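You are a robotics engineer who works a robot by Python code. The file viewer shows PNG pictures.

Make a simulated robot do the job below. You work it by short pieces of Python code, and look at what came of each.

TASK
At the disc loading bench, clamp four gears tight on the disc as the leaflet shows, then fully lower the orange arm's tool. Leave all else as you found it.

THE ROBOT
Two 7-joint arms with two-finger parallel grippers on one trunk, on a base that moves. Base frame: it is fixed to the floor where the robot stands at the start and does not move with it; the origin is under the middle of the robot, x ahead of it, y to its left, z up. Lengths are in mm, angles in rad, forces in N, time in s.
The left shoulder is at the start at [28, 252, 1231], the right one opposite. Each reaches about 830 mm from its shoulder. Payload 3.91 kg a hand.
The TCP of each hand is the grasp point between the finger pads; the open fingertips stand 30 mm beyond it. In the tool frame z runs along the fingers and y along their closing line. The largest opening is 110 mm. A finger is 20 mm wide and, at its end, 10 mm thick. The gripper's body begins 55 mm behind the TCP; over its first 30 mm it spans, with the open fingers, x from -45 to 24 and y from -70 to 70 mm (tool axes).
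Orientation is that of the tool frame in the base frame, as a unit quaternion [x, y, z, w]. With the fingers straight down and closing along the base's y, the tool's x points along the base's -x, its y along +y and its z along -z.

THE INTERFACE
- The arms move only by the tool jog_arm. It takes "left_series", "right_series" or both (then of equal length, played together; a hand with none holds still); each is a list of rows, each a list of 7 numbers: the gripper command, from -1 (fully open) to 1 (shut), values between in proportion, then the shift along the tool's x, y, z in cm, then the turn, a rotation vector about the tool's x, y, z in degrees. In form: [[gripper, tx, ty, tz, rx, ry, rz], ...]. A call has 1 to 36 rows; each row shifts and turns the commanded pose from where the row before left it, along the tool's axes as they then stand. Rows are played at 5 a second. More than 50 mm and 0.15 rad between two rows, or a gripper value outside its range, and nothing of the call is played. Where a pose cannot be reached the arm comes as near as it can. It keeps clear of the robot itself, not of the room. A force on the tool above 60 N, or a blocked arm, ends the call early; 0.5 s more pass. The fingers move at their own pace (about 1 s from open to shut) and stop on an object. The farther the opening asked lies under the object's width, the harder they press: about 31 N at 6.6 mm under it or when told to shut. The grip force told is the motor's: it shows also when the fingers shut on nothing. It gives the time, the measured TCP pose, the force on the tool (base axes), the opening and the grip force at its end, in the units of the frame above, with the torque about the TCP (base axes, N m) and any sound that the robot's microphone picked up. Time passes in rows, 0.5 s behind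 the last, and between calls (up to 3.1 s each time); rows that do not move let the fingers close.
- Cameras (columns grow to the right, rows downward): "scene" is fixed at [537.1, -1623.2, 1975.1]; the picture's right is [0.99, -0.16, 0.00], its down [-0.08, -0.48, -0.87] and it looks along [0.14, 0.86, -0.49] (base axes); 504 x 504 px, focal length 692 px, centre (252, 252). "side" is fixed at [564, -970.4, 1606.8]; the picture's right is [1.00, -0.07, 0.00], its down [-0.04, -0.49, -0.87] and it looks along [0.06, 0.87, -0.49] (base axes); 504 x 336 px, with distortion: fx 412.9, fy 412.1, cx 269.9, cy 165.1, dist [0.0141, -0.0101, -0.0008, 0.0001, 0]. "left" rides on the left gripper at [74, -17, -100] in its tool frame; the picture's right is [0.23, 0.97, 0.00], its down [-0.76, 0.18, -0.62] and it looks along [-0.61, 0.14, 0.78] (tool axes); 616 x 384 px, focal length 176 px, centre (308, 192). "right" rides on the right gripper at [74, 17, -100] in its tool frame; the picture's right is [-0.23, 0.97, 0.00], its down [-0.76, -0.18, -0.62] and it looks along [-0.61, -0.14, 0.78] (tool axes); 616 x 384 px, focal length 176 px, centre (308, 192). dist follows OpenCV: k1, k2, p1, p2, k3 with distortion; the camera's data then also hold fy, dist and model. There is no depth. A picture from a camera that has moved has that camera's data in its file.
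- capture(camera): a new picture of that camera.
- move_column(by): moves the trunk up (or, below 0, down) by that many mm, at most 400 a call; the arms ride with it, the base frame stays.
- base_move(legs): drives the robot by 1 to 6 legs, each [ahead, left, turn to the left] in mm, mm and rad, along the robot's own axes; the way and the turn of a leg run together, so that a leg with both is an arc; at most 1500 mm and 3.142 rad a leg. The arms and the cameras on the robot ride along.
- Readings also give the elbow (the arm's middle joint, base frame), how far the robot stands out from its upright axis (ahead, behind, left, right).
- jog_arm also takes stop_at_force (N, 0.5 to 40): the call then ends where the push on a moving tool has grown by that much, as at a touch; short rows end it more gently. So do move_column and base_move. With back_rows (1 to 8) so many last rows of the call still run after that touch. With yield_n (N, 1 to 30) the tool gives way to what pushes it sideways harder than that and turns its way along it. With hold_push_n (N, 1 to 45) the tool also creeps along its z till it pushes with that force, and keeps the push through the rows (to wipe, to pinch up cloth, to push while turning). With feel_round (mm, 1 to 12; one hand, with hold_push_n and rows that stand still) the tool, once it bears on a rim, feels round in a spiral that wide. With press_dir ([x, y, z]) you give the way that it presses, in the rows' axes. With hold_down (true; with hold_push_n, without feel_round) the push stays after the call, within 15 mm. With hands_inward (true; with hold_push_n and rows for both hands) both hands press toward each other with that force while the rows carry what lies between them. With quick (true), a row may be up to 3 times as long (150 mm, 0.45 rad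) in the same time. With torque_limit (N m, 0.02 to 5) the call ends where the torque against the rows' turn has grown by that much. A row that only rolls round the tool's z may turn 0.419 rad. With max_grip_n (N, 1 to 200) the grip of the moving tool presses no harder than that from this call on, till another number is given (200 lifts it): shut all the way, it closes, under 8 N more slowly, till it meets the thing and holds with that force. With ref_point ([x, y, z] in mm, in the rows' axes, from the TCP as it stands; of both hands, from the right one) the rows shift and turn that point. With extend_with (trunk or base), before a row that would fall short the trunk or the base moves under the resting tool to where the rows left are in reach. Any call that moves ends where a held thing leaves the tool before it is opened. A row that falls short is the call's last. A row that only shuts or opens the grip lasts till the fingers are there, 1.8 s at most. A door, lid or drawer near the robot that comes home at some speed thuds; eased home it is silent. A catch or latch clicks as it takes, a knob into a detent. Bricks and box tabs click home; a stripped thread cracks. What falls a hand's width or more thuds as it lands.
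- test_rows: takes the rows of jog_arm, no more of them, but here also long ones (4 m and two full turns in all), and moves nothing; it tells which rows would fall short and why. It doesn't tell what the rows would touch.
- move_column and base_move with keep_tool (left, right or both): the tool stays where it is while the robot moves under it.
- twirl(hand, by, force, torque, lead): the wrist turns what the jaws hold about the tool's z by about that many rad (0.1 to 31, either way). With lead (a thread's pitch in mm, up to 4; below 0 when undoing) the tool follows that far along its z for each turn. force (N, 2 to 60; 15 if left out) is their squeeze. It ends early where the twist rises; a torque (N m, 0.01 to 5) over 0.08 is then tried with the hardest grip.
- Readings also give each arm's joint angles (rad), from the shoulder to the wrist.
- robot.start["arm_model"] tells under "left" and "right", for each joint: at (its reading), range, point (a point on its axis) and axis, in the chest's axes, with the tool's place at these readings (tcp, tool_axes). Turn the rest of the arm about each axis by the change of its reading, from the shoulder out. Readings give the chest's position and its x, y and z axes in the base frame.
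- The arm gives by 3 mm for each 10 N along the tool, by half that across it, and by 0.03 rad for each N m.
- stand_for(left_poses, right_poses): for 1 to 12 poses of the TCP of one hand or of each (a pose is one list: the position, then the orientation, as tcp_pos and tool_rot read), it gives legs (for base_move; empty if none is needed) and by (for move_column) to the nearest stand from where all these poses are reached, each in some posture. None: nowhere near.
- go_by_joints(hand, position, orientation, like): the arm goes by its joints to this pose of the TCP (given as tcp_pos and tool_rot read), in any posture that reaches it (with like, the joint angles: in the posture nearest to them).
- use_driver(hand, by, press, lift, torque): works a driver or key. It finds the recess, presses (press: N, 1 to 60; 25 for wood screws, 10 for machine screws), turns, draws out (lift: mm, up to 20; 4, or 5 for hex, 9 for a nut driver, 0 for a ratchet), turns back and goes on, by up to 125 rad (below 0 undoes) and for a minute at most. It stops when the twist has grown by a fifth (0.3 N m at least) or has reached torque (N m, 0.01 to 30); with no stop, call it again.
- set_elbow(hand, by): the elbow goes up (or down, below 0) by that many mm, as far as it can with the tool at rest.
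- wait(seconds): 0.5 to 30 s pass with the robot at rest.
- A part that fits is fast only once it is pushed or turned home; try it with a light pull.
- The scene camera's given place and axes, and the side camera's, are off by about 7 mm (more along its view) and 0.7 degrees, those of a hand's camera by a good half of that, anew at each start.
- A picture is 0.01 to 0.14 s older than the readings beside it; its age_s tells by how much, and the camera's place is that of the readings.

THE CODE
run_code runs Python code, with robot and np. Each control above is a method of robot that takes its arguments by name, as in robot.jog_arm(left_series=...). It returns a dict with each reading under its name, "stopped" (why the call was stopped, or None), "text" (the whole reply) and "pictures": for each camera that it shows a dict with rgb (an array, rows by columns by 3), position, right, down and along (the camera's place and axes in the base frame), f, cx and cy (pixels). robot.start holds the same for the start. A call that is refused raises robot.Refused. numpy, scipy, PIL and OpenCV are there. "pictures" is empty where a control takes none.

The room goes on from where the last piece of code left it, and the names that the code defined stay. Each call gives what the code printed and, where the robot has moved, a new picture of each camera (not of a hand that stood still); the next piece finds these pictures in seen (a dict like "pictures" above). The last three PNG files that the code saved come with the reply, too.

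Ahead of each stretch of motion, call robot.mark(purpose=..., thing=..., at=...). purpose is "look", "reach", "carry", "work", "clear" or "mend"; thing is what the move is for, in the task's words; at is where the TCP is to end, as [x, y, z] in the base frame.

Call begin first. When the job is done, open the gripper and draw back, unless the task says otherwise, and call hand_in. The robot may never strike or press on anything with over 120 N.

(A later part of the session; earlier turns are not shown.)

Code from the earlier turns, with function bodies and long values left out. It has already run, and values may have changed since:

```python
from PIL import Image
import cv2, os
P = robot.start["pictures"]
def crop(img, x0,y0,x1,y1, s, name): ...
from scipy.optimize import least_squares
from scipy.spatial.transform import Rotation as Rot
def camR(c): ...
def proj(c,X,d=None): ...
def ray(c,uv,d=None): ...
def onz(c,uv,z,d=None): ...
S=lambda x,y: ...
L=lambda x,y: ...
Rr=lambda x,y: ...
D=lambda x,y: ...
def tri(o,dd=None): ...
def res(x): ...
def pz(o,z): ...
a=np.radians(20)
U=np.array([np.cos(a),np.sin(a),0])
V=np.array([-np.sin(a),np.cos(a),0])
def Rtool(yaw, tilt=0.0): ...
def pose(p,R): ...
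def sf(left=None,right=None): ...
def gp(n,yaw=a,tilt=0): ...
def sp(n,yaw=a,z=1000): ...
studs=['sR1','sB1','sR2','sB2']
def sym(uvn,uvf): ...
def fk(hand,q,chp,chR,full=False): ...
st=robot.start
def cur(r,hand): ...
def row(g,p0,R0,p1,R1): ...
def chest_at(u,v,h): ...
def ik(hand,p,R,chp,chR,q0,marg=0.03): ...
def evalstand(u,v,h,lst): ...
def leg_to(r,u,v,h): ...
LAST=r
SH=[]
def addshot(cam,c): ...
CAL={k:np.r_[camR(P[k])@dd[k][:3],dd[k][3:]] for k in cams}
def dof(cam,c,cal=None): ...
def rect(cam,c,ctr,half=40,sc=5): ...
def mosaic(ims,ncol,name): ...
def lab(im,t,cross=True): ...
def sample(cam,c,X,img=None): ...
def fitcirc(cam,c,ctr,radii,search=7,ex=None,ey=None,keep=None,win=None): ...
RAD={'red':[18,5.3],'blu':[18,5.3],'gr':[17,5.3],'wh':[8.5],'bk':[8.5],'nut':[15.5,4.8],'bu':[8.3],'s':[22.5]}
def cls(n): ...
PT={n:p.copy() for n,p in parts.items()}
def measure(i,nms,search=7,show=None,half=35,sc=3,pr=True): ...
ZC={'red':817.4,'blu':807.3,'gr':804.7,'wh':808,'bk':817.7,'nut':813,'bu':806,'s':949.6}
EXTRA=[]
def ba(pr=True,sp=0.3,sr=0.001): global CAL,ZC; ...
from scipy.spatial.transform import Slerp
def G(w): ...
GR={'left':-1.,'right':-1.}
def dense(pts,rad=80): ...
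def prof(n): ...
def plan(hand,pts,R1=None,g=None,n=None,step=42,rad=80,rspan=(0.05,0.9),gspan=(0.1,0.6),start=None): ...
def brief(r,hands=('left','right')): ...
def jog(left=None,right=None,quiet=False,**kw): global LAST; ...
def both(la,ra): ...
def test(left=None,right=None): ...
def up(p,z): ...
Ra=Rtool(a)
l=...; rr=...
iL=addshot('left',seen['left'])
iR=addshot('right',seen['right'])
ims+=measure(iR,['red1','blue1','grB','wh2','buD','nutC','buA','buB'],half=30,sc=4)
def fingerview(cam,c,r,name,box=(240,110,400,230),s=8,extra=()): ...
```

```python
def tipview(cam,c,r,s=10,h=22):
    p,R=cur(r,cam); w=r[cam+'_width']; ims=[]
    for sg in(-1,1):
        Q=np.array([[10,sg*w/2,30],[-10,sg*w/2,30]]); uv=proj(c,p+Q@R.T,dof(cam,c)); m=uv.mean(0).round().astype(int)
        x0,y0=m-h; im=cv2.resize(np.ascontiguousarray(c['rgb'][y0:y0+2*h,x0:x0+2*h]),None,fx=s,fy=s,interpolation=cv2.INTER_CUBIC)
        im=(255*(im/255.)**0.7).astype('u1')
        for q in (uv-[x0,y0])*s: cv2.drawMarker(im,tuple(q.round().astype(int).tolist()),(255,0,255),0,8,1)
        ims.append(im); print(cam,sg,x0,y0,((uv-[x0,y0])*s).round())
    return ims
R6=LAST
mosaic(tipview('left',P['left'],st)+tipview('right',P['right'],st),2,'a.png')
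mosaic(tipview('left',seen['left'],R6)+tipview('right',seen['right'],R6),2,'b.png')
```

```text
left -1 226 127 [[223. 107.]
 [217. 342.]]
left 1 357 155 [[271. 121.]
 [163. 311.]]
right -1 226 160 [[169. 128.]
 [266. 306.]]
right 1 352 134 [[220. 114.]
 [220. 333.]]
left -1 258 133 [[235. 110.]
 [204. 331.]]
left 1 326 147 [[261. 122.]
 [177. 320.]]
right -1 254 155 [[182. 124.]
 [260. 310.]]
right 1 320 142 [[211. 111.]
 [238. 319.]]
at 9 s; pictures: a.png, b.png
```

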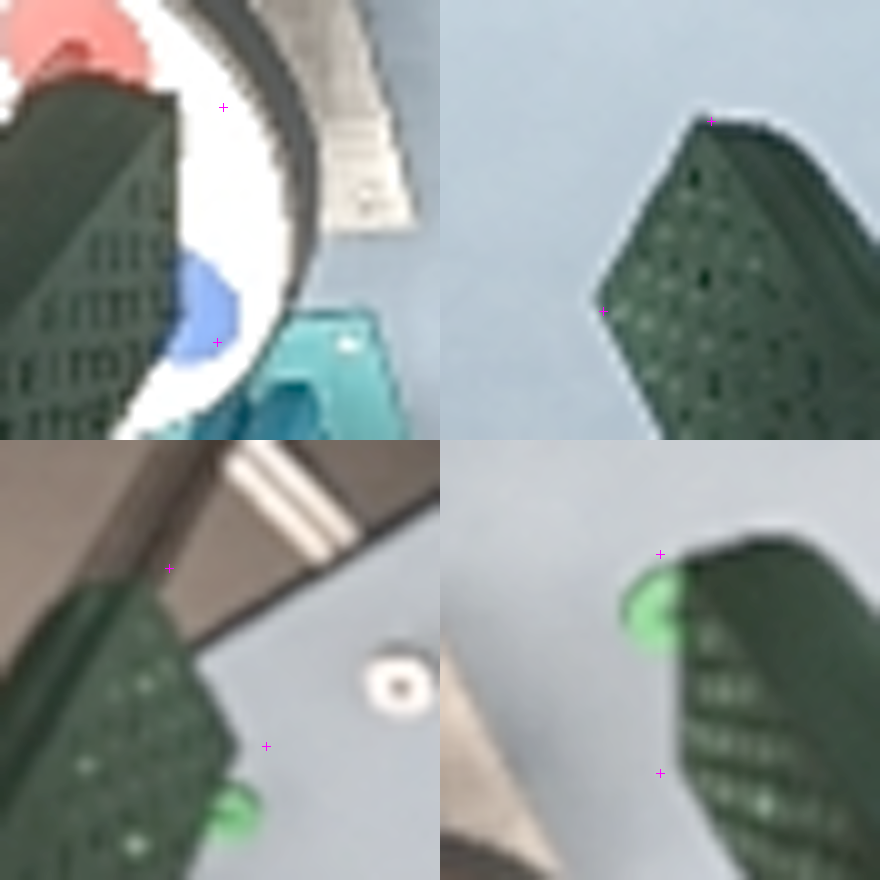

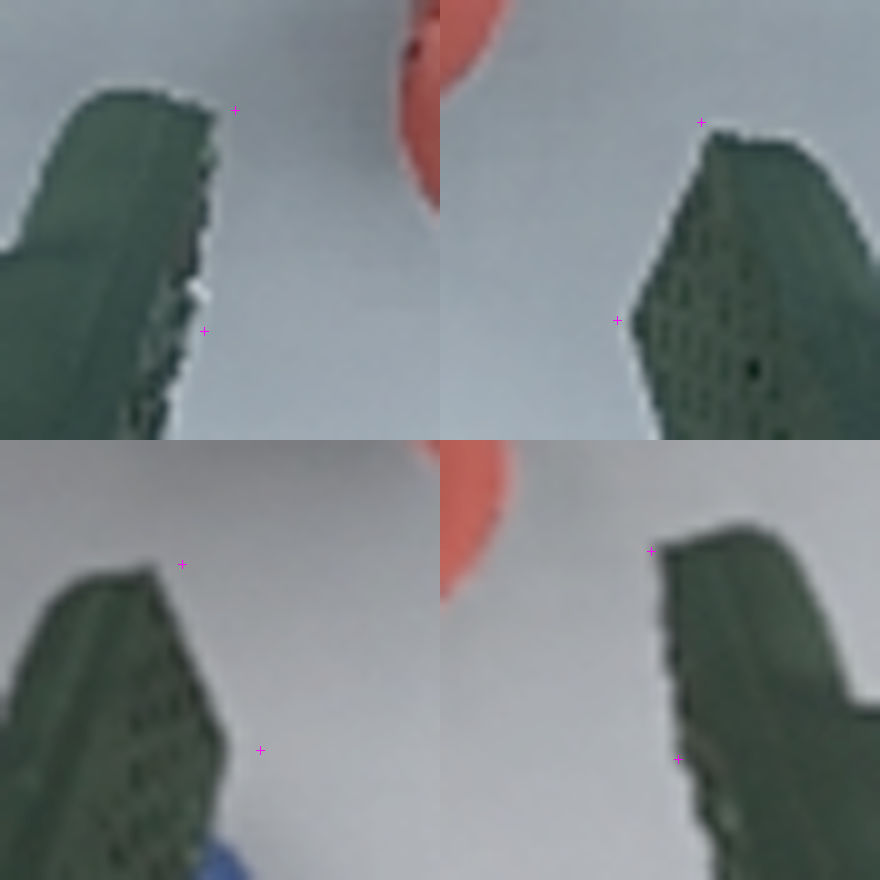

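```python
def lin(hand,p1,R1=None,g=None,step=30,n=None,start=None):
    return plan(hand,[p1],R1,g,n=n,step=step,start=start)
tl=up(PT['red2'],837); tr=up(PT['red1'],837)
l,rr=both(dict(pts=[tl],R1=Ra,g=G(50),step=22),dict(pts=[tr],R1=Ra,g=G(50),step=22))
robot.mark(purpose="reach",thing="red spacers",at=up(PT['red1'],833).tolist())
r=jog(l,rr); print(tl,tr)
g=GR['right']
r=jog(right=[[g,0,0,0.08,0,0,0]]*14+[[g,0,0,-0.2,0,0,0]],stop_at_force=2.5,back_rows=1)
print(r['text'])
```

```text
t 10.2 stopped None
  left [716.4 136.8 837.1] rot [ 0.13 -0.09  0.04] F [-1.0, -0.5, -0.8] M [-0.02, 0.02, 0.03] w 50.9 gf 0.1 q [ 2.02  0.56 -1.8   1.16 -1.5   1.32 -2.54] elb [ 421.  181. 1102.]
  right [ 802.1 -569.2  835.2] rot [ 0.09  0.13 -0.3 ] F [0.5, -1.0, 0.8] M [0.03, -0.02, -0.01] w 50.2 gf 0.0 q [ 1.92  1.27 -1.69  1.79 -1.67  1.34 -2.6 ] elb [ 591. -784. 1097.]
  > left joints allow a turn about the tool's z of: [0.349, -5.585]
  > right joints allow a turn about the tool's z of: [5.585, -0.349]
[716.825 136.558 837.   ] [ 804.666 -568.718  837.   ]
t 13.0 stopped None
  right [ 800.8 -568.9  832.4] rot [ 0.09  0.13 -0.3 ] F [-0.9, 0.3, 0.2] M [0.01, 0.02, 0.01] w 50.2 gf 0.1 q [ 1.91  1.27 -1.68  1.79 -1.67  1.33 -2.6 ] elb [ 590. -779. 1097.]
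  > right joints allow a turn about the tool's z of: [5.585, -0.349]
  > a touch in row 9; it went on from row 15
t: 13.0
left_tcp_pos: [716.2, 136.6, 836.9]
left_tool_rot: [-0.175, 0.985, 0.002, 0.001]
left_wrist_force: [-0.4, -0.6, 0.7]
left_moment: [0.0, -0.02, -0.01]
left_width: 50.9
left_gripper_force: 0.0
left_joint angles: [2.019, 0.555, -1.803, 1.161, -1.504, 1.323, -2.543]
left_elbow: [419.0, 180.6, 1099.6]
right_tcp_pos: [800.8, -568.9, 832.4]
right_tool_rot: [-0.171, 0.985, 0.001, -0.001]
right_wrist_force: [-0.9, 0.3, 0.2]
right_moment: [0.01, 0.02, 0.01]
right_width: 50.2
right_gripper_force: 0.1
right_joint angles: [1.913, 1.267, -1.684, 1.789, -1.672, 1.328, -2.597]
right_elbow: [590.4, -778.9, 1096.8]
right joints allow a turn about the tool's z of: [5.585, -0.349]
a touch in row 9; it went on from row 15
trunk travel left (down, up): [-385.0, 129.0]
robot x, y, heading: [215.7, -321.7, 0.357]
stands out: [679.0, 296.0, 477.0, 628.0]
chest position: [263.0, -306.0, 1130.7]
chest axes: [[0.8273, 0.3049, -0.4718], [-0.3458, 0.9383, 0.0], [0.4427, 0.1632, 0.8817]]
at 13 s; pictures: scene, right, left, side
```

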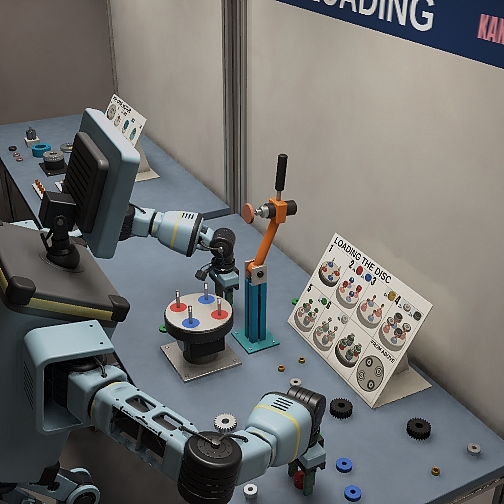

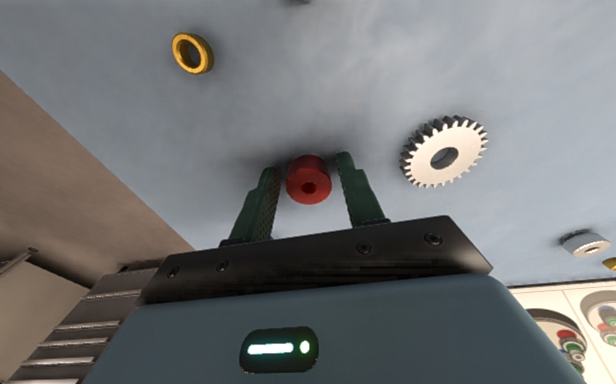

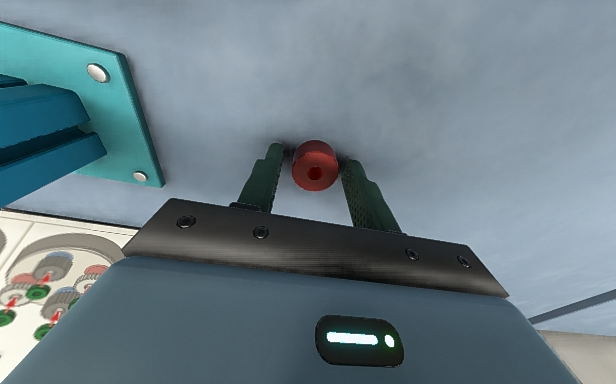

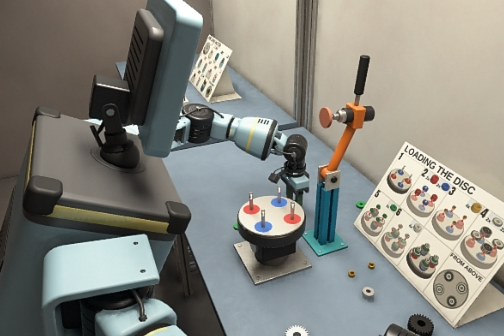

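```python
c=robot.capture(camera='right'); print({k:v for k,v in c.items() if k!='pictures'}); print({k:v for k,v in c['pictures']['right'].items() if k!='rgb'})
print({k:v for k,v in seen['right'].items() if k not in('rgb','spl')})
iL=addshot('left',seen['left']); iR=addshot('right',seen['right'])
RAD['bu']=[8.1,5.9]; RAD['red']=RAD['blu']=[17.8,5.4]; RAD['wh']=RAD['bk']=[9.0]
ims=measure(iL,['red2'],half=30,sc=4)
ims+=measure(iR,['red1','wh2','buD','nutC'],half=30,sc=4)
mosaic(ims,5,'a.png')
EXTRA[:]=[lambda cal,z,pts:(z['red']-822.2)/0.7]
ba()
for n in ['red1','red2']+studs: print(n,PT[n].round(1),end='; ')
for h,rr_,cc in (('right',st,P['right']),('right',R6,SH[7]['c']),('right',LAST,seen['right']),('left',st,P['left']),('left',R6,SH[6]['c']),('left',LAST,seen['left'])):
    p,R=cur(rr_,h); print(h,R.T@(cc['position']-p),(camR(cc)@R).ravel())
```

```text
{'stopped': None, 'text': 'taken', 'taken': ''}
{'position': array([ 727.6, -578.3,  934.2]), 'right': array([-0.115,  0.993,  0.   ]), 'down': array([0.777, 0.09 , 0.623]), 'along': array([ 0.619,  0.072, -0.782]), 'f': 176.4, 'cx': 308.0, 'cy': 192.0, 'age_s': 0.052}
{'position': array([ 727.6, -578.3,  934.2]), 'right': array([-0.115,  0.993,  0.   ]), 'down': array([0.777, 0.09 , 0.623]), 'along': array([ 0.619,  0.072, -0.782]), 'f': 176.4, 'cx': 308.0, 'cy': 192.0, 'age_s': 0.052}
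8 red2 [-1.79  0.14] [17.26  6.  ] 0.18 0.94
9 red1 [ 1.6  -1.18] [17.53  6.06] 0.19 0.97
9 wh2 [ 0.7  -0.29] [9.35] 0.1 1.0
9 buD [ 0.42 -2.49] [8.22 6.25] 0.04 0.94
9 nutC [0.86 2.14] [15.45  4.78] 0.4 0.65
0 scene rms 0.07 noise [0. 0. 0. 0. 0. 0.] []
1 side rms 0.05 noise [0. 0. 0. 0. 0. 0.] []
2 left rms 0.16 noise [ 0.2  0.  -0.1 -0.1  0.3 -0.1] [('buD', [-0.5, 0.3])]
3 right rms 0.15 noise [-0.2  0.   0.   1.1  0.7  0.2] []
4 left rms 0.15 noise [-0.1 -0.1  0.2 -0.1 -0.4  0.1] [('grD', [-0.0, -0.8])]
5 right rms 0.14 noise [-0.1 -0.1 -0.2 -1.2  0.3  0.1] []
6 left rms 0.08 noise [ 0.2 -0.3 -0.1 -0.7 -0.4 -0.1] []
7 right rms 0.12 noise [-0.4  0.4 -0.4  0.6 -0.7  0.9] []
8 left rms 0.09 noise [-0.4  0.4  0.1  0.6  0.6  0. ] []
9 right rms 0.08 noise [ 0.7 -0.4  0.6 -0.4 -0.1 -1.2] []
scene [-5.9 -1.8  6.8 -2.3  5.4  6.7] sd [3.1 2.8 2.2 1.5 1.6 1.2]
side [-3.2  0.2 -7.9  8.1  4.6 -3.1] sd [2.9 2.3 1.8 1.8 2.5 1.4]
left [-5.9  2.2  4.  -7.1  1.6 -2.2] sd [1.3 1.1 1.1 1.2 1.1 1.3]
right [-0.2 -6.1 -1.1  2.   6.8  0.5] sd [1.4 1.2 1.1 1.1 0.9 1.3]
{'red': 822.4, 'blu': 812.2, 'gr': 809.4, 'wh': 812.7, 'bk': 822.5, 'nut': 817.4, 'bu': 811.1, 's': 951.9} sd z 0.6
red1 [ 804.2 -569.1  822.4]; red2 [716.  136.4 822.4]; sR1 [572.1 -66.  951.9]; sB1 [ 599.5 -143.3  951.9]; sR2 [ 676.9 -116.   951.9]; sB2 [649.3 -38.6 951.9]; right [  72.2     18.7   -100.156] [-0.227  0.974 -0.    -0.761 -0.178 -0.624 -0.608 -0.141  0.781]
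right [  72.458   18.339 -100.139] [-0.227  0.974  0.002 -0.763 -0.176 -0.622 -0.606 -0.143  0.783]
right [  72.251   16.057 -101.646] [-0.226  0.974  0.002 -0.761 -0.176 -0.625 -0.608 -0.143  0.781]
left [ 73.6   -18.202 -99.137] [ 0.227  0.974  0.002 -0.762  0.179 -0.623 -0.607  0.14   0.782]
left [  73.76   -16.812 -101.199] [ 0.227  0.974  0.    -0.762  0.177 -0.623 -0.607  0.141  0.782]
left [  75.081  -16.3   -101.66 ] [ 0.227  0.974  0.    -0.763  0.178 -0.621 -0.605  0.141  0.784]
at 13 s; pictures: a.png
```

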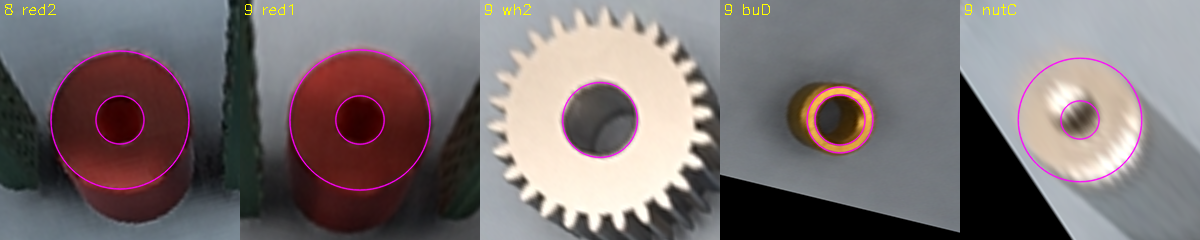

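```python
CT={'right':dict(position=np.array([74,17,-100.]),right=np.array([-0.2272,0.9738,0]),down=np.array([-0.7618,-0.1777,-0.623]),along=np.array([-0.6067,-0.1416,0.7822])),
    'left':dict(position=np.array([74,-17,-100.]),right=np.array([0.2272,0.9738,0]),down=np.array([-0.7618,0.1777,-0.623]),along=np.array([-0.6067,0.1416,0.7822]))}
def toolcam(hand,c):
    d={k:c[k] for k in('rgb','f','cx','cy')}; d.update(CT[hand]); return d
def tcp_from_cam(hand,c):
    R=camR(c).T@camR(CT[hand]); return np.array(c['position'])-R@CT[hand]['position'],R
EX,EY=np.array([0,-1.,0]),np.array([-1.,0,0])
def rectT(hand,ct,ctr,half=30,sc=5):
    n=int(2*half*sc); g=(np.arange(n)+.5)/sc-half; A,B=np.meshgrid(g,g)
    X=np.array(ctr)+A.reshape(-1,1)*EX-B.reshape(-1,1)*EY
    uv=proj(ct,X,dof(hand,ct))-0.5
    return cv2.remap(np.ascontiguousarray(ct['rgb']),uv[:,0].reshape(n,n).astype('f4'),uv[:,1].reshape(n,n).astype('f4'),cv2.INTER_CUBIC)
def intool(hand,c,guess,radii,search=5,keep=None,tag='',half=30,sc=5):
    ct=toolcam(hand,c); o=fitcirc(hand,ct,guess,radii,search,EX,EY,keep)
    im=rectT(hand,ct,o[0],half,sc); im=(255*(im/255.)**0.7).astype('u1')
    for R in o[1]: cv2.circle(im,(int((half*sc-.5)*16),)*2,int(R*sc*16),(255,0,255),1,cv2.LINE_AA,4)
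    print(' ',hand,tag,'in tool',o[0].round(2),'r',o[1].round(2),'res',round(o[2],2),round(o[3],2))
    return o[0],lab(im,hand+' '+tag,False)
oR,i1=intool('right',seen['right'],[0,0,833.0-822.2],RAD['red'])
oL,i2=intool('left',seen['left'],[0,0,837.5-822.2],RAD['red'])
gl,gr=GR['left'],GR['right']
robot.mark(purpose="reach",thing="red spacers",at=up(PT['red1'],833).tolist())
l=[[G(46),oL[0]/10,oL[1]/10,0.4,0,0,0]]+[[1,0,0,0,0,0,0]]*2
rr=[[G(46),oR[0]/10,oR[1]/10,0,0,0,0]]+[[1,0,0,0,0,0,0]]*2
r=jog(l,rr); print(r['pictures'].keys())
cl=robot.capture(camera='left')['pictures']['left']; cr=robot.capture(camera='right')['pictures']['right']
oR2,i3=intool('right',cr,[0,0,833.0-822.2],RAD['red'])
oL2,i4=intool('left',cl,[0,0,833.5-822.2],RAD['red'])
print(tcp_from_cam('left',cl)[0],tcp_from_cam('right',cr)[0])
mosaic([i1,i2,i3,i4],2,'a.png')
```

```text
right  in tool [-0.97 -0.94 10.8 ] r [17.26  5.95] res 0.19 0.97
  left  in tool [ 0.1 -0.5 15.3] r [17.22  6.  ] res 0.17 0.98
t 13.9 stopped None
  left [716.1 136.6 835.1] rot [ 0.25 -0.07  0.15] F [-0.4, 0.6, 3.0] M [0.01, 0.07, 0.01] w 34.8 gf 31.4 q [ 2.01  0.55 -1.8   1.16 -1.51  1.32 -2.54] elb [ 420.  181. 1100.]
  right [ 803.  -570.1  832.5] rot [ 0.09  0.13 -0.3 ] F [0.8, -0.2, 0.0] M [0.02, 0.02, -0.02] w 34.7 gf 31.4 q [ 1.91  1.26 -1.68  1.78 -1.67  1.33 -2.6 ] elb [ 596. -781. 1097.]
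  > left joints allow a turn about the tool's z of: [0.349, -5.585]
  > right joints allow a turn about the tool's z of: [5.585, -0.349]
dict_keys([])
  right  in tool [ 0.81 -1.27 10.8 ] r [17.7   5.24] res 0.2 0.9
  left  in tool [ 0.92 -1.26 11.3 ] r [16.81  5.85] res 0.21 0.9
[716.123 136.435 836.332] [ 804.685 -569.267  832.991]
at 14 s; pictures: scene, right, left, side, a.png
```

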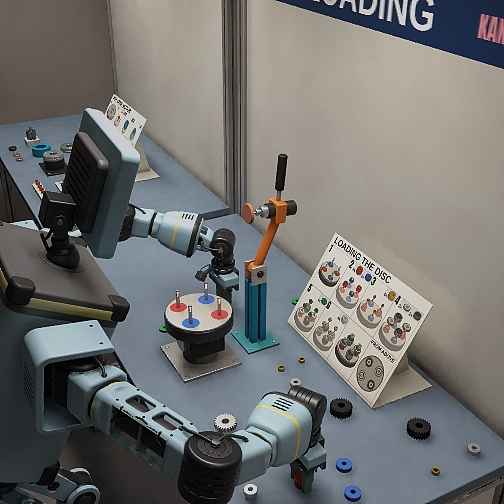

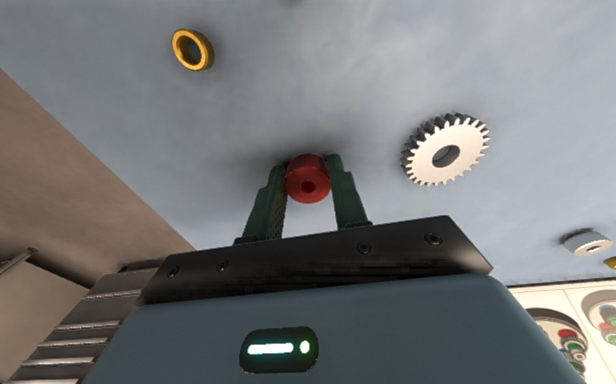

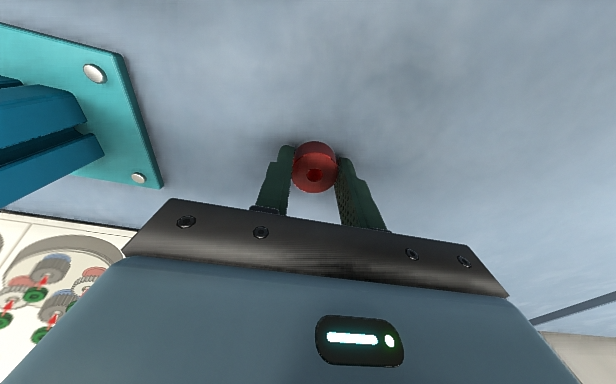

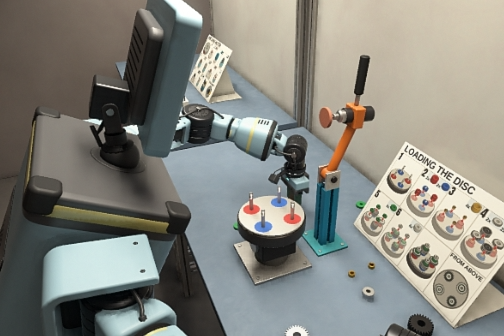

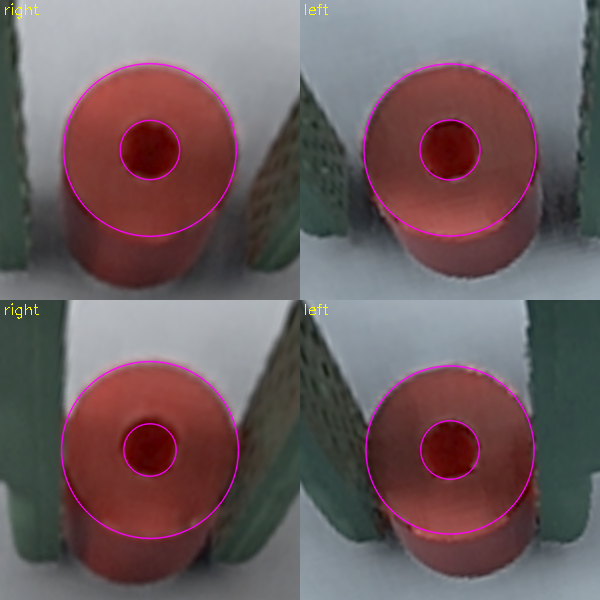

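```python
def uvz(u,v,z): return u*U+v*V+np.array([0,0,z])
HELD={'right':np.array([0.8,-1.27,10.8]),'left':np.array([0.2,-1.0,12.3])}
def here(hand):
    return cur(LAST,hand)[0]
pr,pl=here('right'),here('left')
tR=up(PT['sR2'],1068)-Ra@np.r_[HELD['right'][:2],0]
l,rr=both(dict(pts=[up(pl,1000),uvz(545,-70,1075)],R1=Ra,rad=90),dict(pts=[up(pr,960),tR+uvz(0,-150,12),tR],R1=Ra,rad=100))
print(len(l),tR)
if test(l,rr):
    robot.mark(purpose="carry",thing="red spacer",at=up(PT['sR2'],985).tolist())
    r=jog(l,rr)
```

```text
17 [ 677.23  -114.523 1068.   ]
test: every row is in reach
t 17.8 stopped None
  left [ 538.1  120.7 1072.1] rot [ 0.13 -0.09  0.15] F [-1.4, -0.6, -0.4] M [-0.03, 0.01, 0.03] w 34.8 gf 31.4 q [ 2.48  1.04 -1.66  1.93 -1.28  1.75 -2.24] elb [ 265.  257. 1201.]
  right [ 677.1 -113.8 1065.9] rot [-0.11 -0.02  0.04] F [-0.2, 1.0, -0.8] M [0.0, -0.01, -0.01] w 34.7 gf 30.7 q [ 2.3   0.07 -1.48  1.33 -1.37  1.73 -1.85] elb [ 667. -417. 1203.]
  > left joints allow a turn about the tool's z of: [0.698, -5.236]
  > right joints allow a turn about the tool's z of: [5.236, -1.047]
at 18 s; pictures: scene, right, left, side
```

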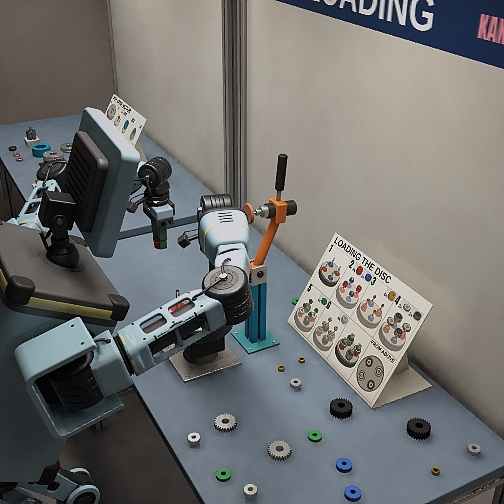

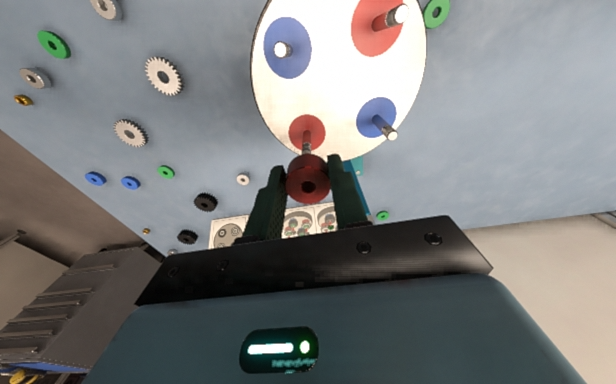

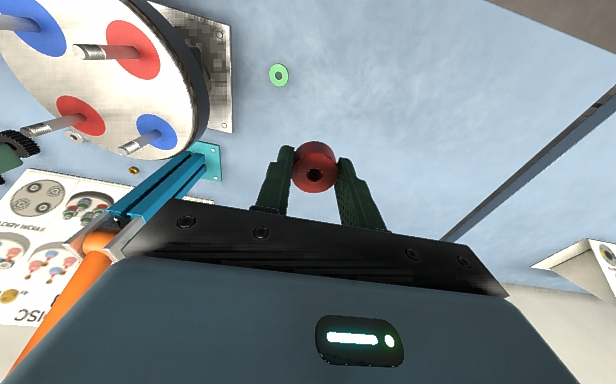

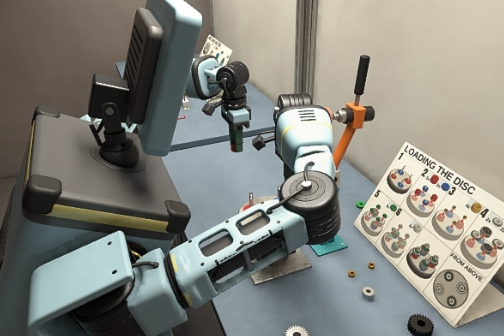

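```python
GONE={'red1','red2'}
iL=addshot('left',seen['left']); iR=addshot('right',seen['right'])
RAD['red']=RAD['blu']=[17.4,5.8]
ims=measure(iL,['sR1','sR2','sB2','grC'],half=30,sc=3.5)
ims+=measure(iR,studs+['blue1','blue2','grA','grB','grD','wh1','wh2','bk1','bk2','nutB','nutC','buD'],half=30,sc=3.5)
mosaic(ims,6,'a.png')
crop(seen['right']['rgb'],240,0,440,210,6,'b.png')
crop(seen['left']['rgb'],0,0,220,170,6,'c.png')
```

```text
10 sR1 [ 0.16 -1.96] [22.71] 0.1 0.94
10 sR2 [ 0.1  -1.91] [22.83] 0.12 0.93
10 sB2 [ 0.25 -1.98] [22.82] 0.13 0.94
10 grC [-0.18 -1.76] [16.08  6.11] 0.17 1.0
11 sR1 [-0.12 -0.32] [22.59] 0.09 0.67
11 sB1 [-0.15  0.07] [22.54] 0.1 1.0
11 sR2 [-0.56  0.03] [22.53] 0.11 0.99
11 sB2 [-0.23 -0.37] [22.51] 0.1 0.99
11 blue1 [0.77 0.14] [18.16  4.6 ] 0.51 0.99
11 blue2 [0.55 0.31] [18.23  4.92] 0.49 0.99
11 grA [0.49 1.41] [16.88  5.14] 0.3 0.99
11 grB [0.78 0.4 ] [17.45  4.79] 0.32 1.0
11 grD [3.02 1.22] [16.45  4.97] 0.33 0.97
11 wh1 [0.47 0.73] [8.93] 0.17 1.0
11 wh2 [0.42 0.47] [8.92] 0.39 1.0
11 bk1 [ 1.29 -0.25] [8.08] 0.27 1.0
11 bk2 [ 1.92 -1.05] [7.58] 0.64 0.97
11 nutB [0.58 0.49] [13.96  5.34] 0.36 0.88
11 nutC [0.42 0.73] [14.66  4.8 ] 0.25 1.0
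11 buD [0.42 4.17] [6.85 6.78] 0.61 0.83
at 18 s; pictures: a.png, b.png, c.png
```

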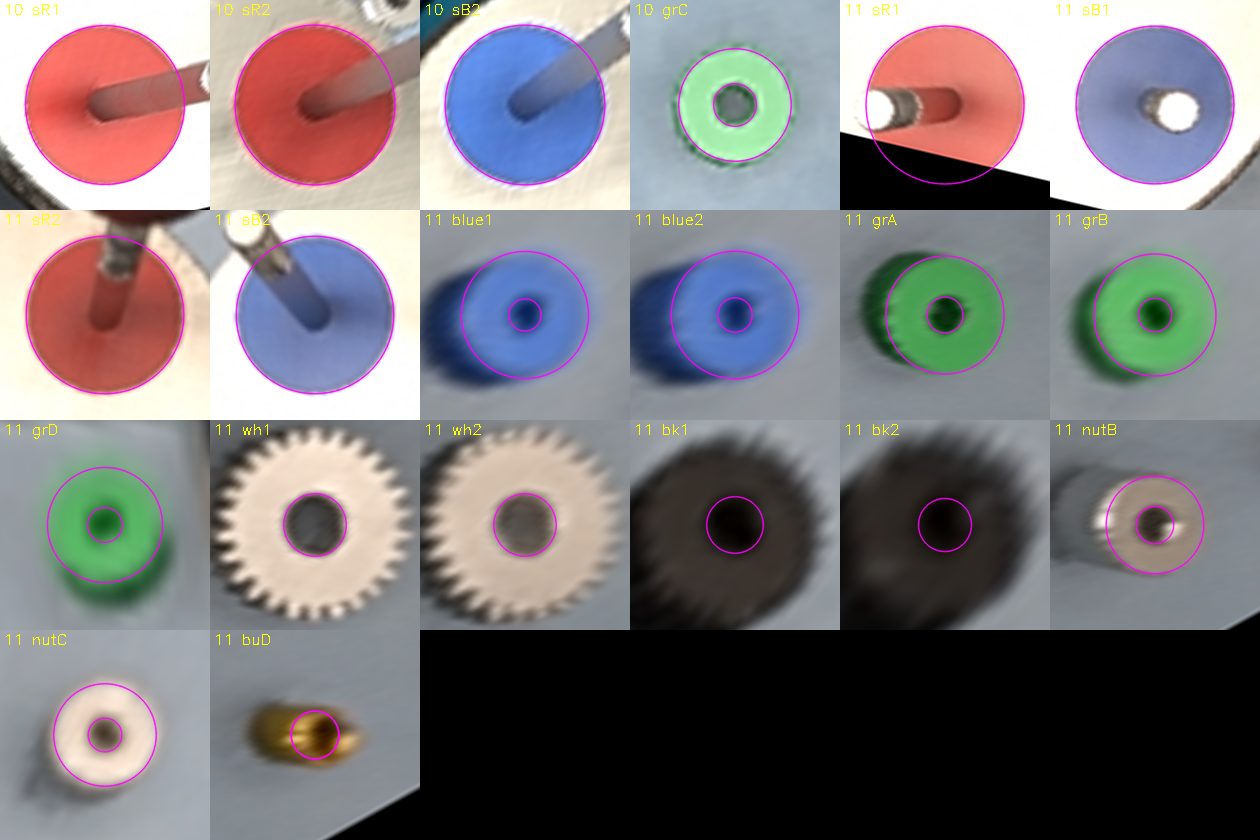

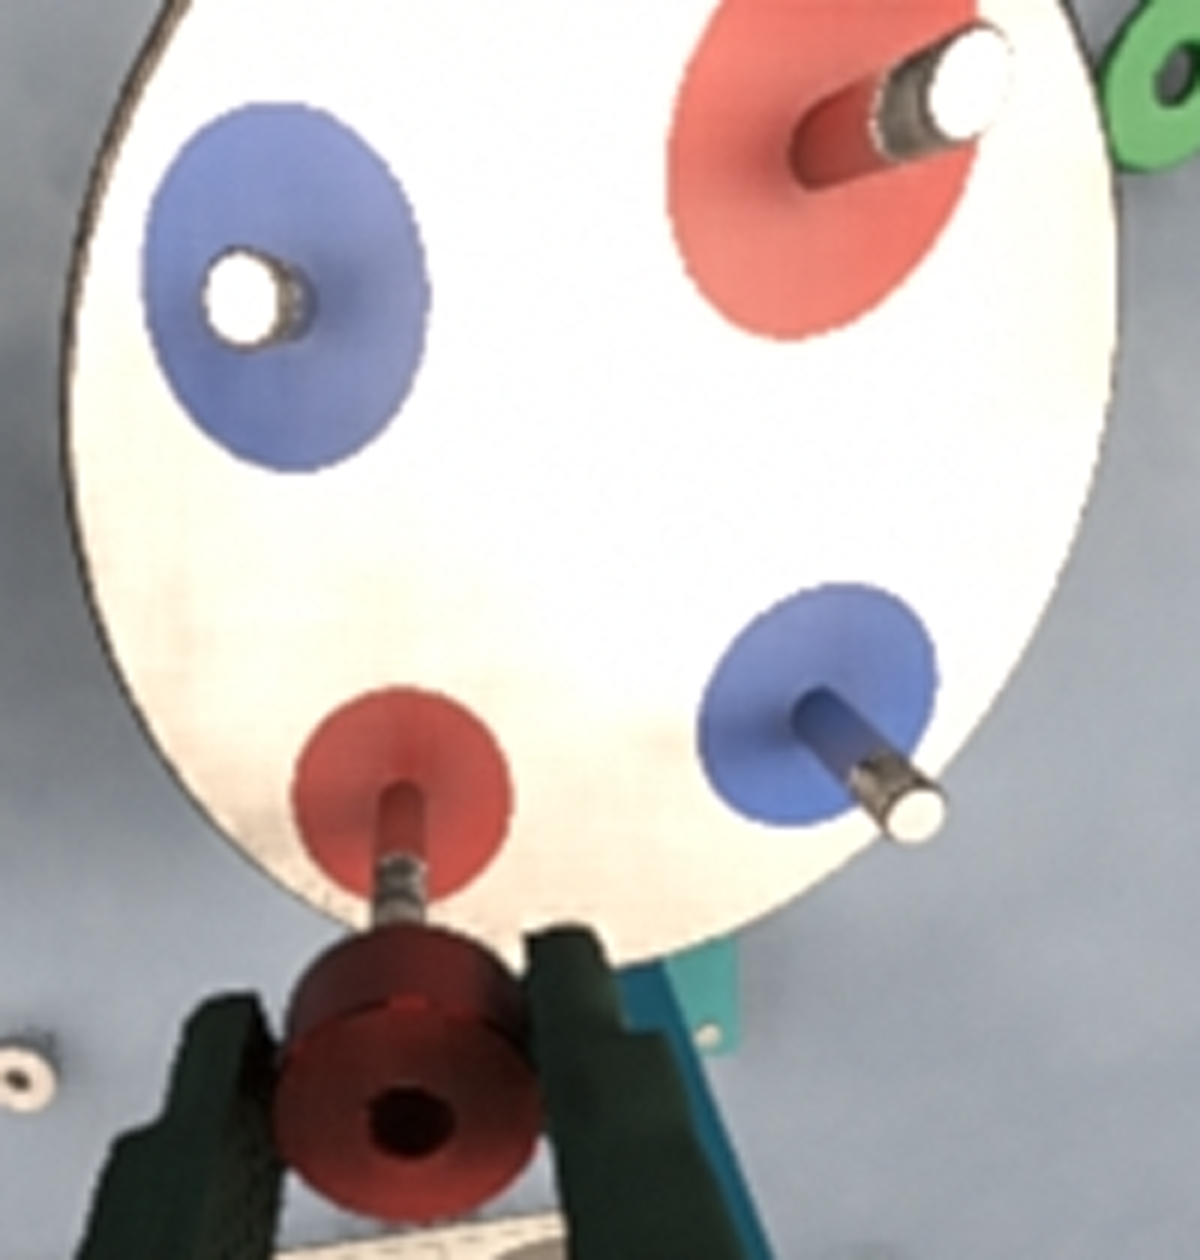

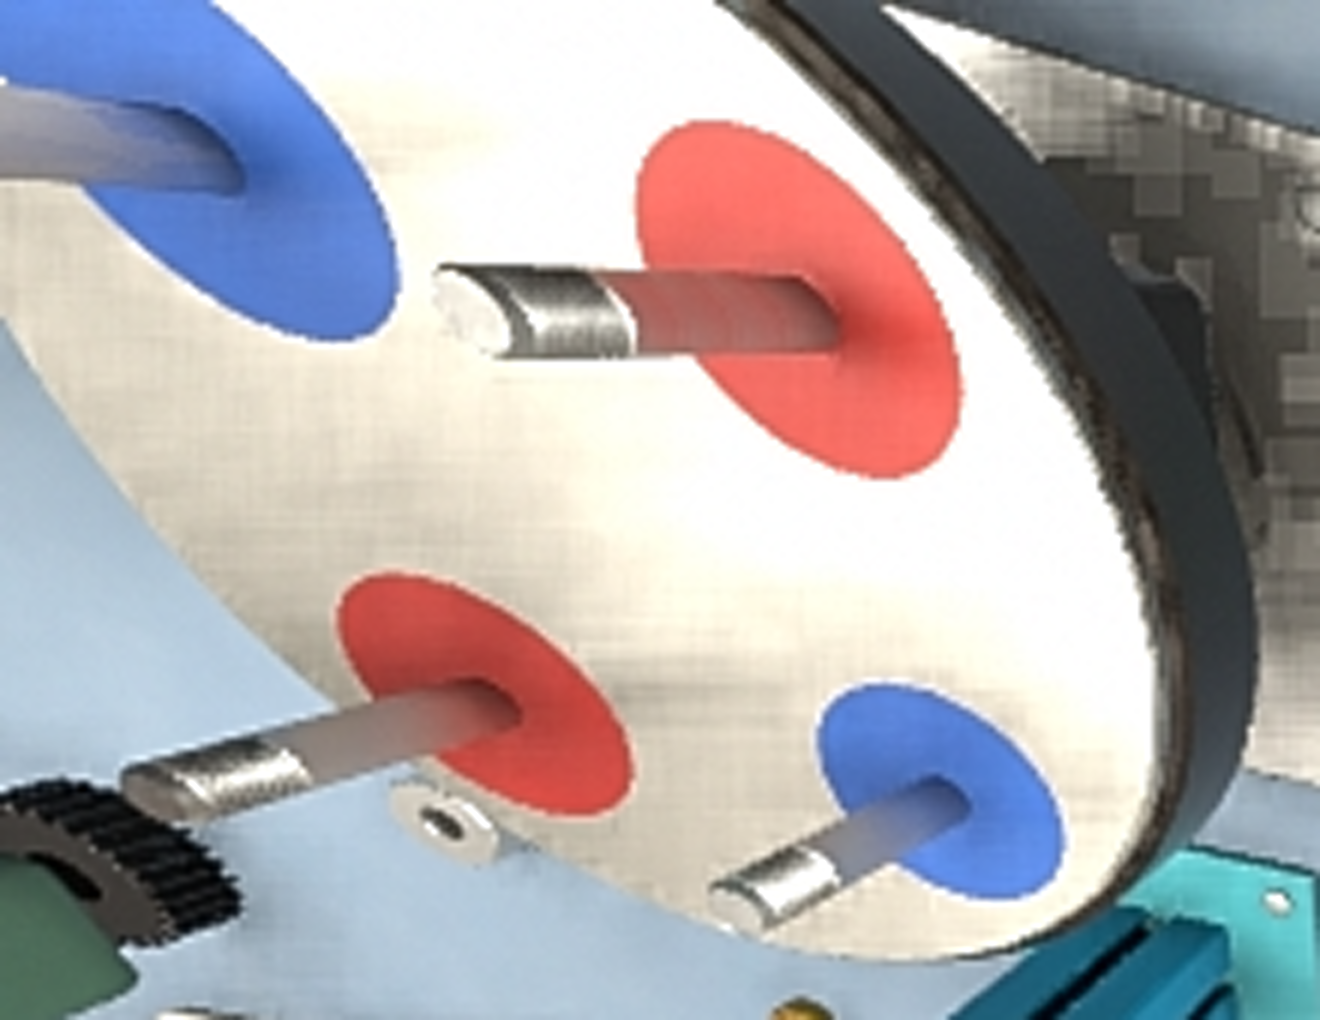

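```python
SH[iR]['obs'].pop('buD')
# held spacer lies on the fingers' middle plane: weak constraint on the camera mounts
hobs=[('right',proj(toolcam('right',cr),oR2,dof('right',toolcam('right',cr)))[0],10.8),('left',proj(toolcam('left',cl),oL2,dof('left',toolcam('left',cl)))[0],11.3)]
def heldres(cal,z,pts):
    o=[]
    for h,uv,zz in hobs:
        ct=toolcam(h,cr); o.append(onz(ct,uv,zz,dof(h,ct,cal[h]))[1]/0.5)
    return np.array(o)
EXTRA[:]=[lambda cal,z,pts:(z['red']-822.2)/0.7,heldres]
nz=ba(sp=0.8,sr=0.0015)
print([np.linalg.norm(PT[studs[i]]-PT[studs[(i+1)%4]]).round(2) for i in range(4)],[PT[n].round(1) for n in studs])
for i,n,uv in [(iR,'sB1',(240+241/6,297/6)),(iR,'sR1',(240+970/6,82/6)),(iR,'sB2',(240+914/6,815/6)),(iL,'sR1',(472/6,312/6)),(iL,'sR2',(156/6,793/6)),(iL,'sB2',(738/6,909/6))]:
    s_=SH[i]; p,v=ray(s_['c'],uv,dof(s_['cam'],s_['c'],CAL[s_['cam']]+nz[i]))
    t=(PT[n][:2]-p[:2])@v[:2]/(v[:2]@v[:2]); X=p+t*v; print(s_['cam'],n,(X-PT[n]).round(2), (p+v*(ZC['s']+52-p[2])/v[2]-PT[n]).round(2))
def localize(hand,c,ob,sp=1.0,sr=0.0015,w=0.12):
    """ob: list of (X,uv); returns refined TCP pose"""
    X=np.array([o[0] for o in ob]); UV=np.array([o[1] for o in ob])
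    def f(x):
        e=((proj(c,X,dof(hand,c,CAL[hand]+x))-UV)/w).ravel(); e=np.sign(e)*np.sqrt(2*(np.sqrt(1+e*e)-1))
        return np.r_[e,x[:3]/sp,x[3:]/sr]
    s=least_squares(f,np.zeros(6),x_scale=[1,1,1,.002,.002,.002]); x=s.x
    e=proj(c,X,dof(hand,c,CAL[hand]+x))-UV
    d=dof(hand,c,CAL[hand]+x); Rc=Rot.from_rotvec(d[3:]).as_matrix()@camR(c); pc=c['position']+d[:3]
    dt=dof(hand,CT[hand]); Rt=Rot.from_rotvec(dt[3:]).as_matrix()@camR(CT[hand]); pt=CT[hand]['position']+dt[:3]
    R=Rc.T@Rt; p=pc-R@pt
    print('  loc',hand,p.round(2),'rot',np.degrees(Rot.from_matrix(R@Ra.T).as_rotvec()).round(2),'px',np.abs(e).max(1).round(2))
    return p,R
pR,RR=localize('right',SH[iR]['c'],[(PT[n],uv) for n,uv in SH[iR]['obs'].items()])
pR,RR=localize('right',SH[iR]['c'],[(PT[n],SH[iR]['obs'][n]) for n in studs])
o,im=intool('right',seen['right'],[0,0,10.8],RAD['red'])
o2,im2=intool('right',seen['right'],[0,0,32.5],[18],keep=lambda th:np.abs(th-1.5*np.pi)<1.0,search=3)
mosaic([im,im2],2,'a.png')
print('stud tip in tool',RR.T@(up(PT['sR2'],1004)-pR))
```

```text
0 scene rms 0.05 noise [0. 0. 0. 0. 0. 0.] []
1 side rms 0.05 noise [0. 0. 0. 0. 0. 0.] []
2 left rms 0.16 noise [ 0.4 -0.1 -0.7 -0.8  0.3 -0.1] [('grD', [-0.0, 0.6])]
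3 right rms 0.16 noise [-0.9 -0.2 -0.1  2.1  0.7  0.4] []
4 left rms 0.11 noise [-0.4 -0.3  0.9 -0.5 -0.   0.3] [('grD', [-0.0, -0.5])]
5 right rms 0.13 noise [-0.3 -0.  -0.3 -0.5  0.8  0.6] []
6 left rms 0.01 noise [-0.1 -0.4 -0.1 -0.3  0.   0. ] []
7 right rms 0.07 noise [-0.3  0.5 -0.3  0.3 -1.2  0.9] []
8 left rms 0.02 noise [-0.9  0.7  0.1  0.3  0.4  0. ] []
9 right rms 0.05 noise [ 1.  -0.8  0.9 -0.1 -0.4 -1.7] []
10 left rms 0.02 noise [ 0.8  0.5  0.3  0.7 -0.8 -0.4] []
11 right rms 0.06 noise [-0.   0.2 -0.2 -1.8  0.8 -0.2] []
scene [-3.6 -1.9  8.6 -2.8  6.6  7.4] sd [2.9 2.7 2.1 1.5 1.5 1.2]
side [-5.7 -0.7 -6.   8.2  2.2 -1.5] sd [2.7 2.  1.7 1.7 2.3 1.4]
left [-4.8  2.8  4.6 -6.2  0.8 -1.1] sd [0.6 1.2 1.2 1.4 1.4 1.5]
right [ 1.1 -4.6 -0.5 -0.   5.4  1.4] sd [0.5 1.2 1.1 1.2 1.1 1.3]
{'red': 822.4, 'blu': 812.3, 'gr': 809.4, 'wh': 812.8, 'bk': 822.7, 'nut': 817.6, 'bu': 810.8, 's': 952.2} sd z 0.6
[np.float64(81.85), np.float64(81.85), np.float64(81.83), np.float64(81.88)] [array([572.6, -64.9, 952.2]), array([ 600. , -142. ,  952.2]), array([ 677.2, -114.6,  952.2]), array([649.7, -37.5, 952.2])]
right sB1 [-0.31 -0.02 53.55] [-0.29 -0.22 52.  ]
right sR1 [-0.14 -0.07 52.51] [-0.23  0.11 52.  ]
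right sB2 [ 0.09 -0.06 52.12] [ 0.13  0.01 52.  ]
left sR1 [-0.12 -0.08 53.05] [ 0.47 -0.98 52.  ]
left sR2 [-0.45 -0.46 52.38] [ 0.  -0.9 52. ]
left sB2 [-0.04 -0.06 52.55] [ 0.51 -0.44 52.  ]
  loc right [ 677.7  -112.47 1067.65] rot [-0.16  0.    0.13] px [0.03 0.01 0.07 0.02 0.01 0.04 0.07 0.05 0.15 0.02 0.04 0.06 0.06 0.1  0.17]
  loc right [ 677.52 -112.53 1067.75] rot [-0.13 -0.09  0.14] px [0.02 0.03 0.03 0.03]
  right  in tool [-1.82 -0.26 10.8 ] r [17.14  5.8 ] res 0.1 0.89
  right  in tool [-2.31 -0.49 32.5 ] r [17.86] res 0.04 1.0
stud tip in tool [ 1.073 -1.627 63.751]
at 18 s; pictures: a.png
```

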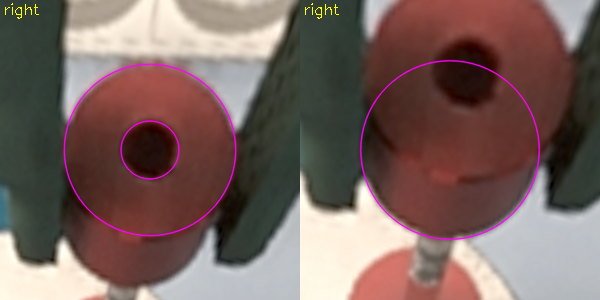

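```python
ZTIP=ZC['s']+52.6
def downrows(g,corr,dz_tip,dz_seat,dirv=np.array([0,0,1.]),past=3.0):
    """corr: sideways shift (tool xy) done before the tip; dz_*: travel till the tip / the seat"""
    def seg(L,st): 
        n=max(1,int(np.ceil(L/st))); return [L/n]*n
    A=seg(max(dz_tip-2.5,1),5)
    rows=[]; k=max(1,len(A)-1)
    for i,d in enumerate(A):
        c=np.r_[corr,0]/k if i<k else np.zeros(3); rows.append([g,*((dirv*d+c)/10),0,0,0])
    rest=dz_seat-sum(A)
    B=seg(6.5,2.2)+(seg(rest-6.5-3,5) if rest>10.5 else [])
    B+=seg(rest-sum(B)+past,1.2)
    rows+=[[g,*(dirv*d/10),0,0,0] for d in B]
    return [list(map(float,x)) for x in rows]
tipT=RR.T@(up(PT['sR2'],ZTIP)-pR)
rows=downrows(1,tipT[:2]-np.array([-2.0,-0.35]),tipT[2]-32.8,tipT[2]-32.8+52.6,RR.T@[0,0,-1.])
print(len(rows),np.sum(rows,0))
robot.mark(purpose="carry",thing="red spacer",at=up(PT['sR2'],985).tolist())
r=jog(right=rows,stop_at_force=7)
```

```text
24 [24.     0.314 -0.106  8.577  0.     0.     0.   ]
t 23.3 stopped stopped in row 24 (right hand): the force on the tool changed by as much as was asked; the commanded pose now lies on the row's line, as far along as the tool got
  right [ 674.6 -116.3  983.1] rot [-0.09 -0.13  0.15] F [0.6, 0.0, 0.3] M [0.03, -0.02, 0.0] w 34.7 gf 30.9 q [ 2.19  0.1  -1.58  1.43 -1.45  1.6  -1.81] elb [ 678. -424. 1162.]
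  > right joints allow a turn about the tool's z of: [4.887, -1.047]
  > stopped in row 24 (right hand): the force on the tool changed by as much as was asked; the commanded pose now lies on the row's line, as far along as the tool got
at 23 s; pictures: scene, right, side
```

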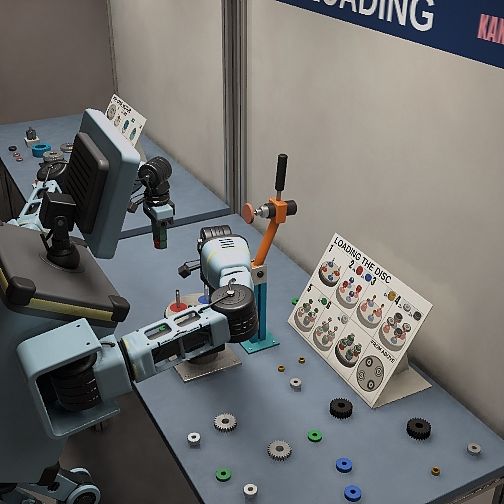

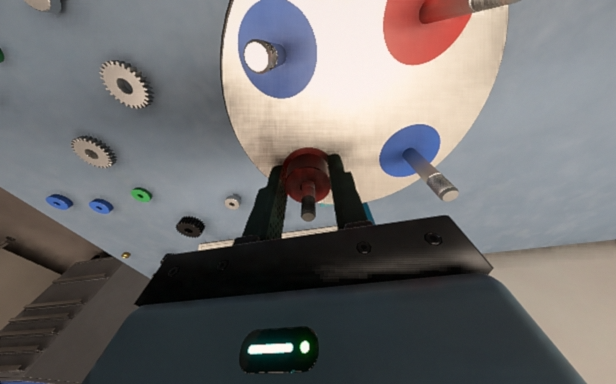

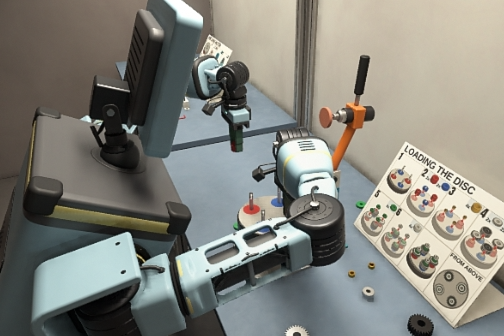

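```python
def locshot(hand,c,nms,search=4,show=None,**kw):
    ob=[];ims=[]
    for n in nms:
        X,rad=FEAT(n)
        uv=proj(c,X,dof(hand,c))[0]
        if not(4<uv[0]<612 and 4<uv[1]<380): continue
        o=fitcirc(hand,c,X,rad,search)
        if o is None or o[3]<0.5: print('  skip',n); continue
        ob.append((X,proj(c,o[0],dof(hand,c))[0]))
        im=rect(hand,c,o[0],30,3).copy()
        for R in o[1]: cv2.circle(im,(int((90-.5)*16),)*2,int(R*3*16),(255,0,255),1,cv2.LINE_AA,4)
        ims.append(lab(im,n,False))
    p,R=localize(hand,c,ob,**kw)
    return p,R,ims
def FEAT(n):
    if n.startswith('t'): return up(PT['s'+n[1:]],ZTIP),[4.3]
    return PT[n],RAD[cls(n)]
p,R,ims=locshot('right',seen['right'],['sB1','sB2','sR1','tB1','tB2','tR2','wh1','wh2','blue1','blue2','grB','nutC'])
mosaic(ims,6,'a.png')
print(R.T@(PT['sR2']-p), tcp_from_cam('right',seen['right'])[0])
o,im=intool('right',seen['right'],[-2,0,10.0],RAD['red'])
crop(seen['right']['rgb'],260,130,360,235,8,'b.png')
```

```text
loc right [ 675.55 -115.14  984.01] rot [-0.09 -0.04  0.16] px [0.12 0.25 0.44 0.05 0.31 0.07 0.13 0.08 0.23 0.02 0.1  0.22]
[-1.718  0.039 31.827] [ 675.652 -115.609  983.99 ]
  right  in tool [-0.67  0.18 10.  ] r [17.5   5.22] res 0.26 0.76
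at 23 s; pictures: a.png, b.png
```

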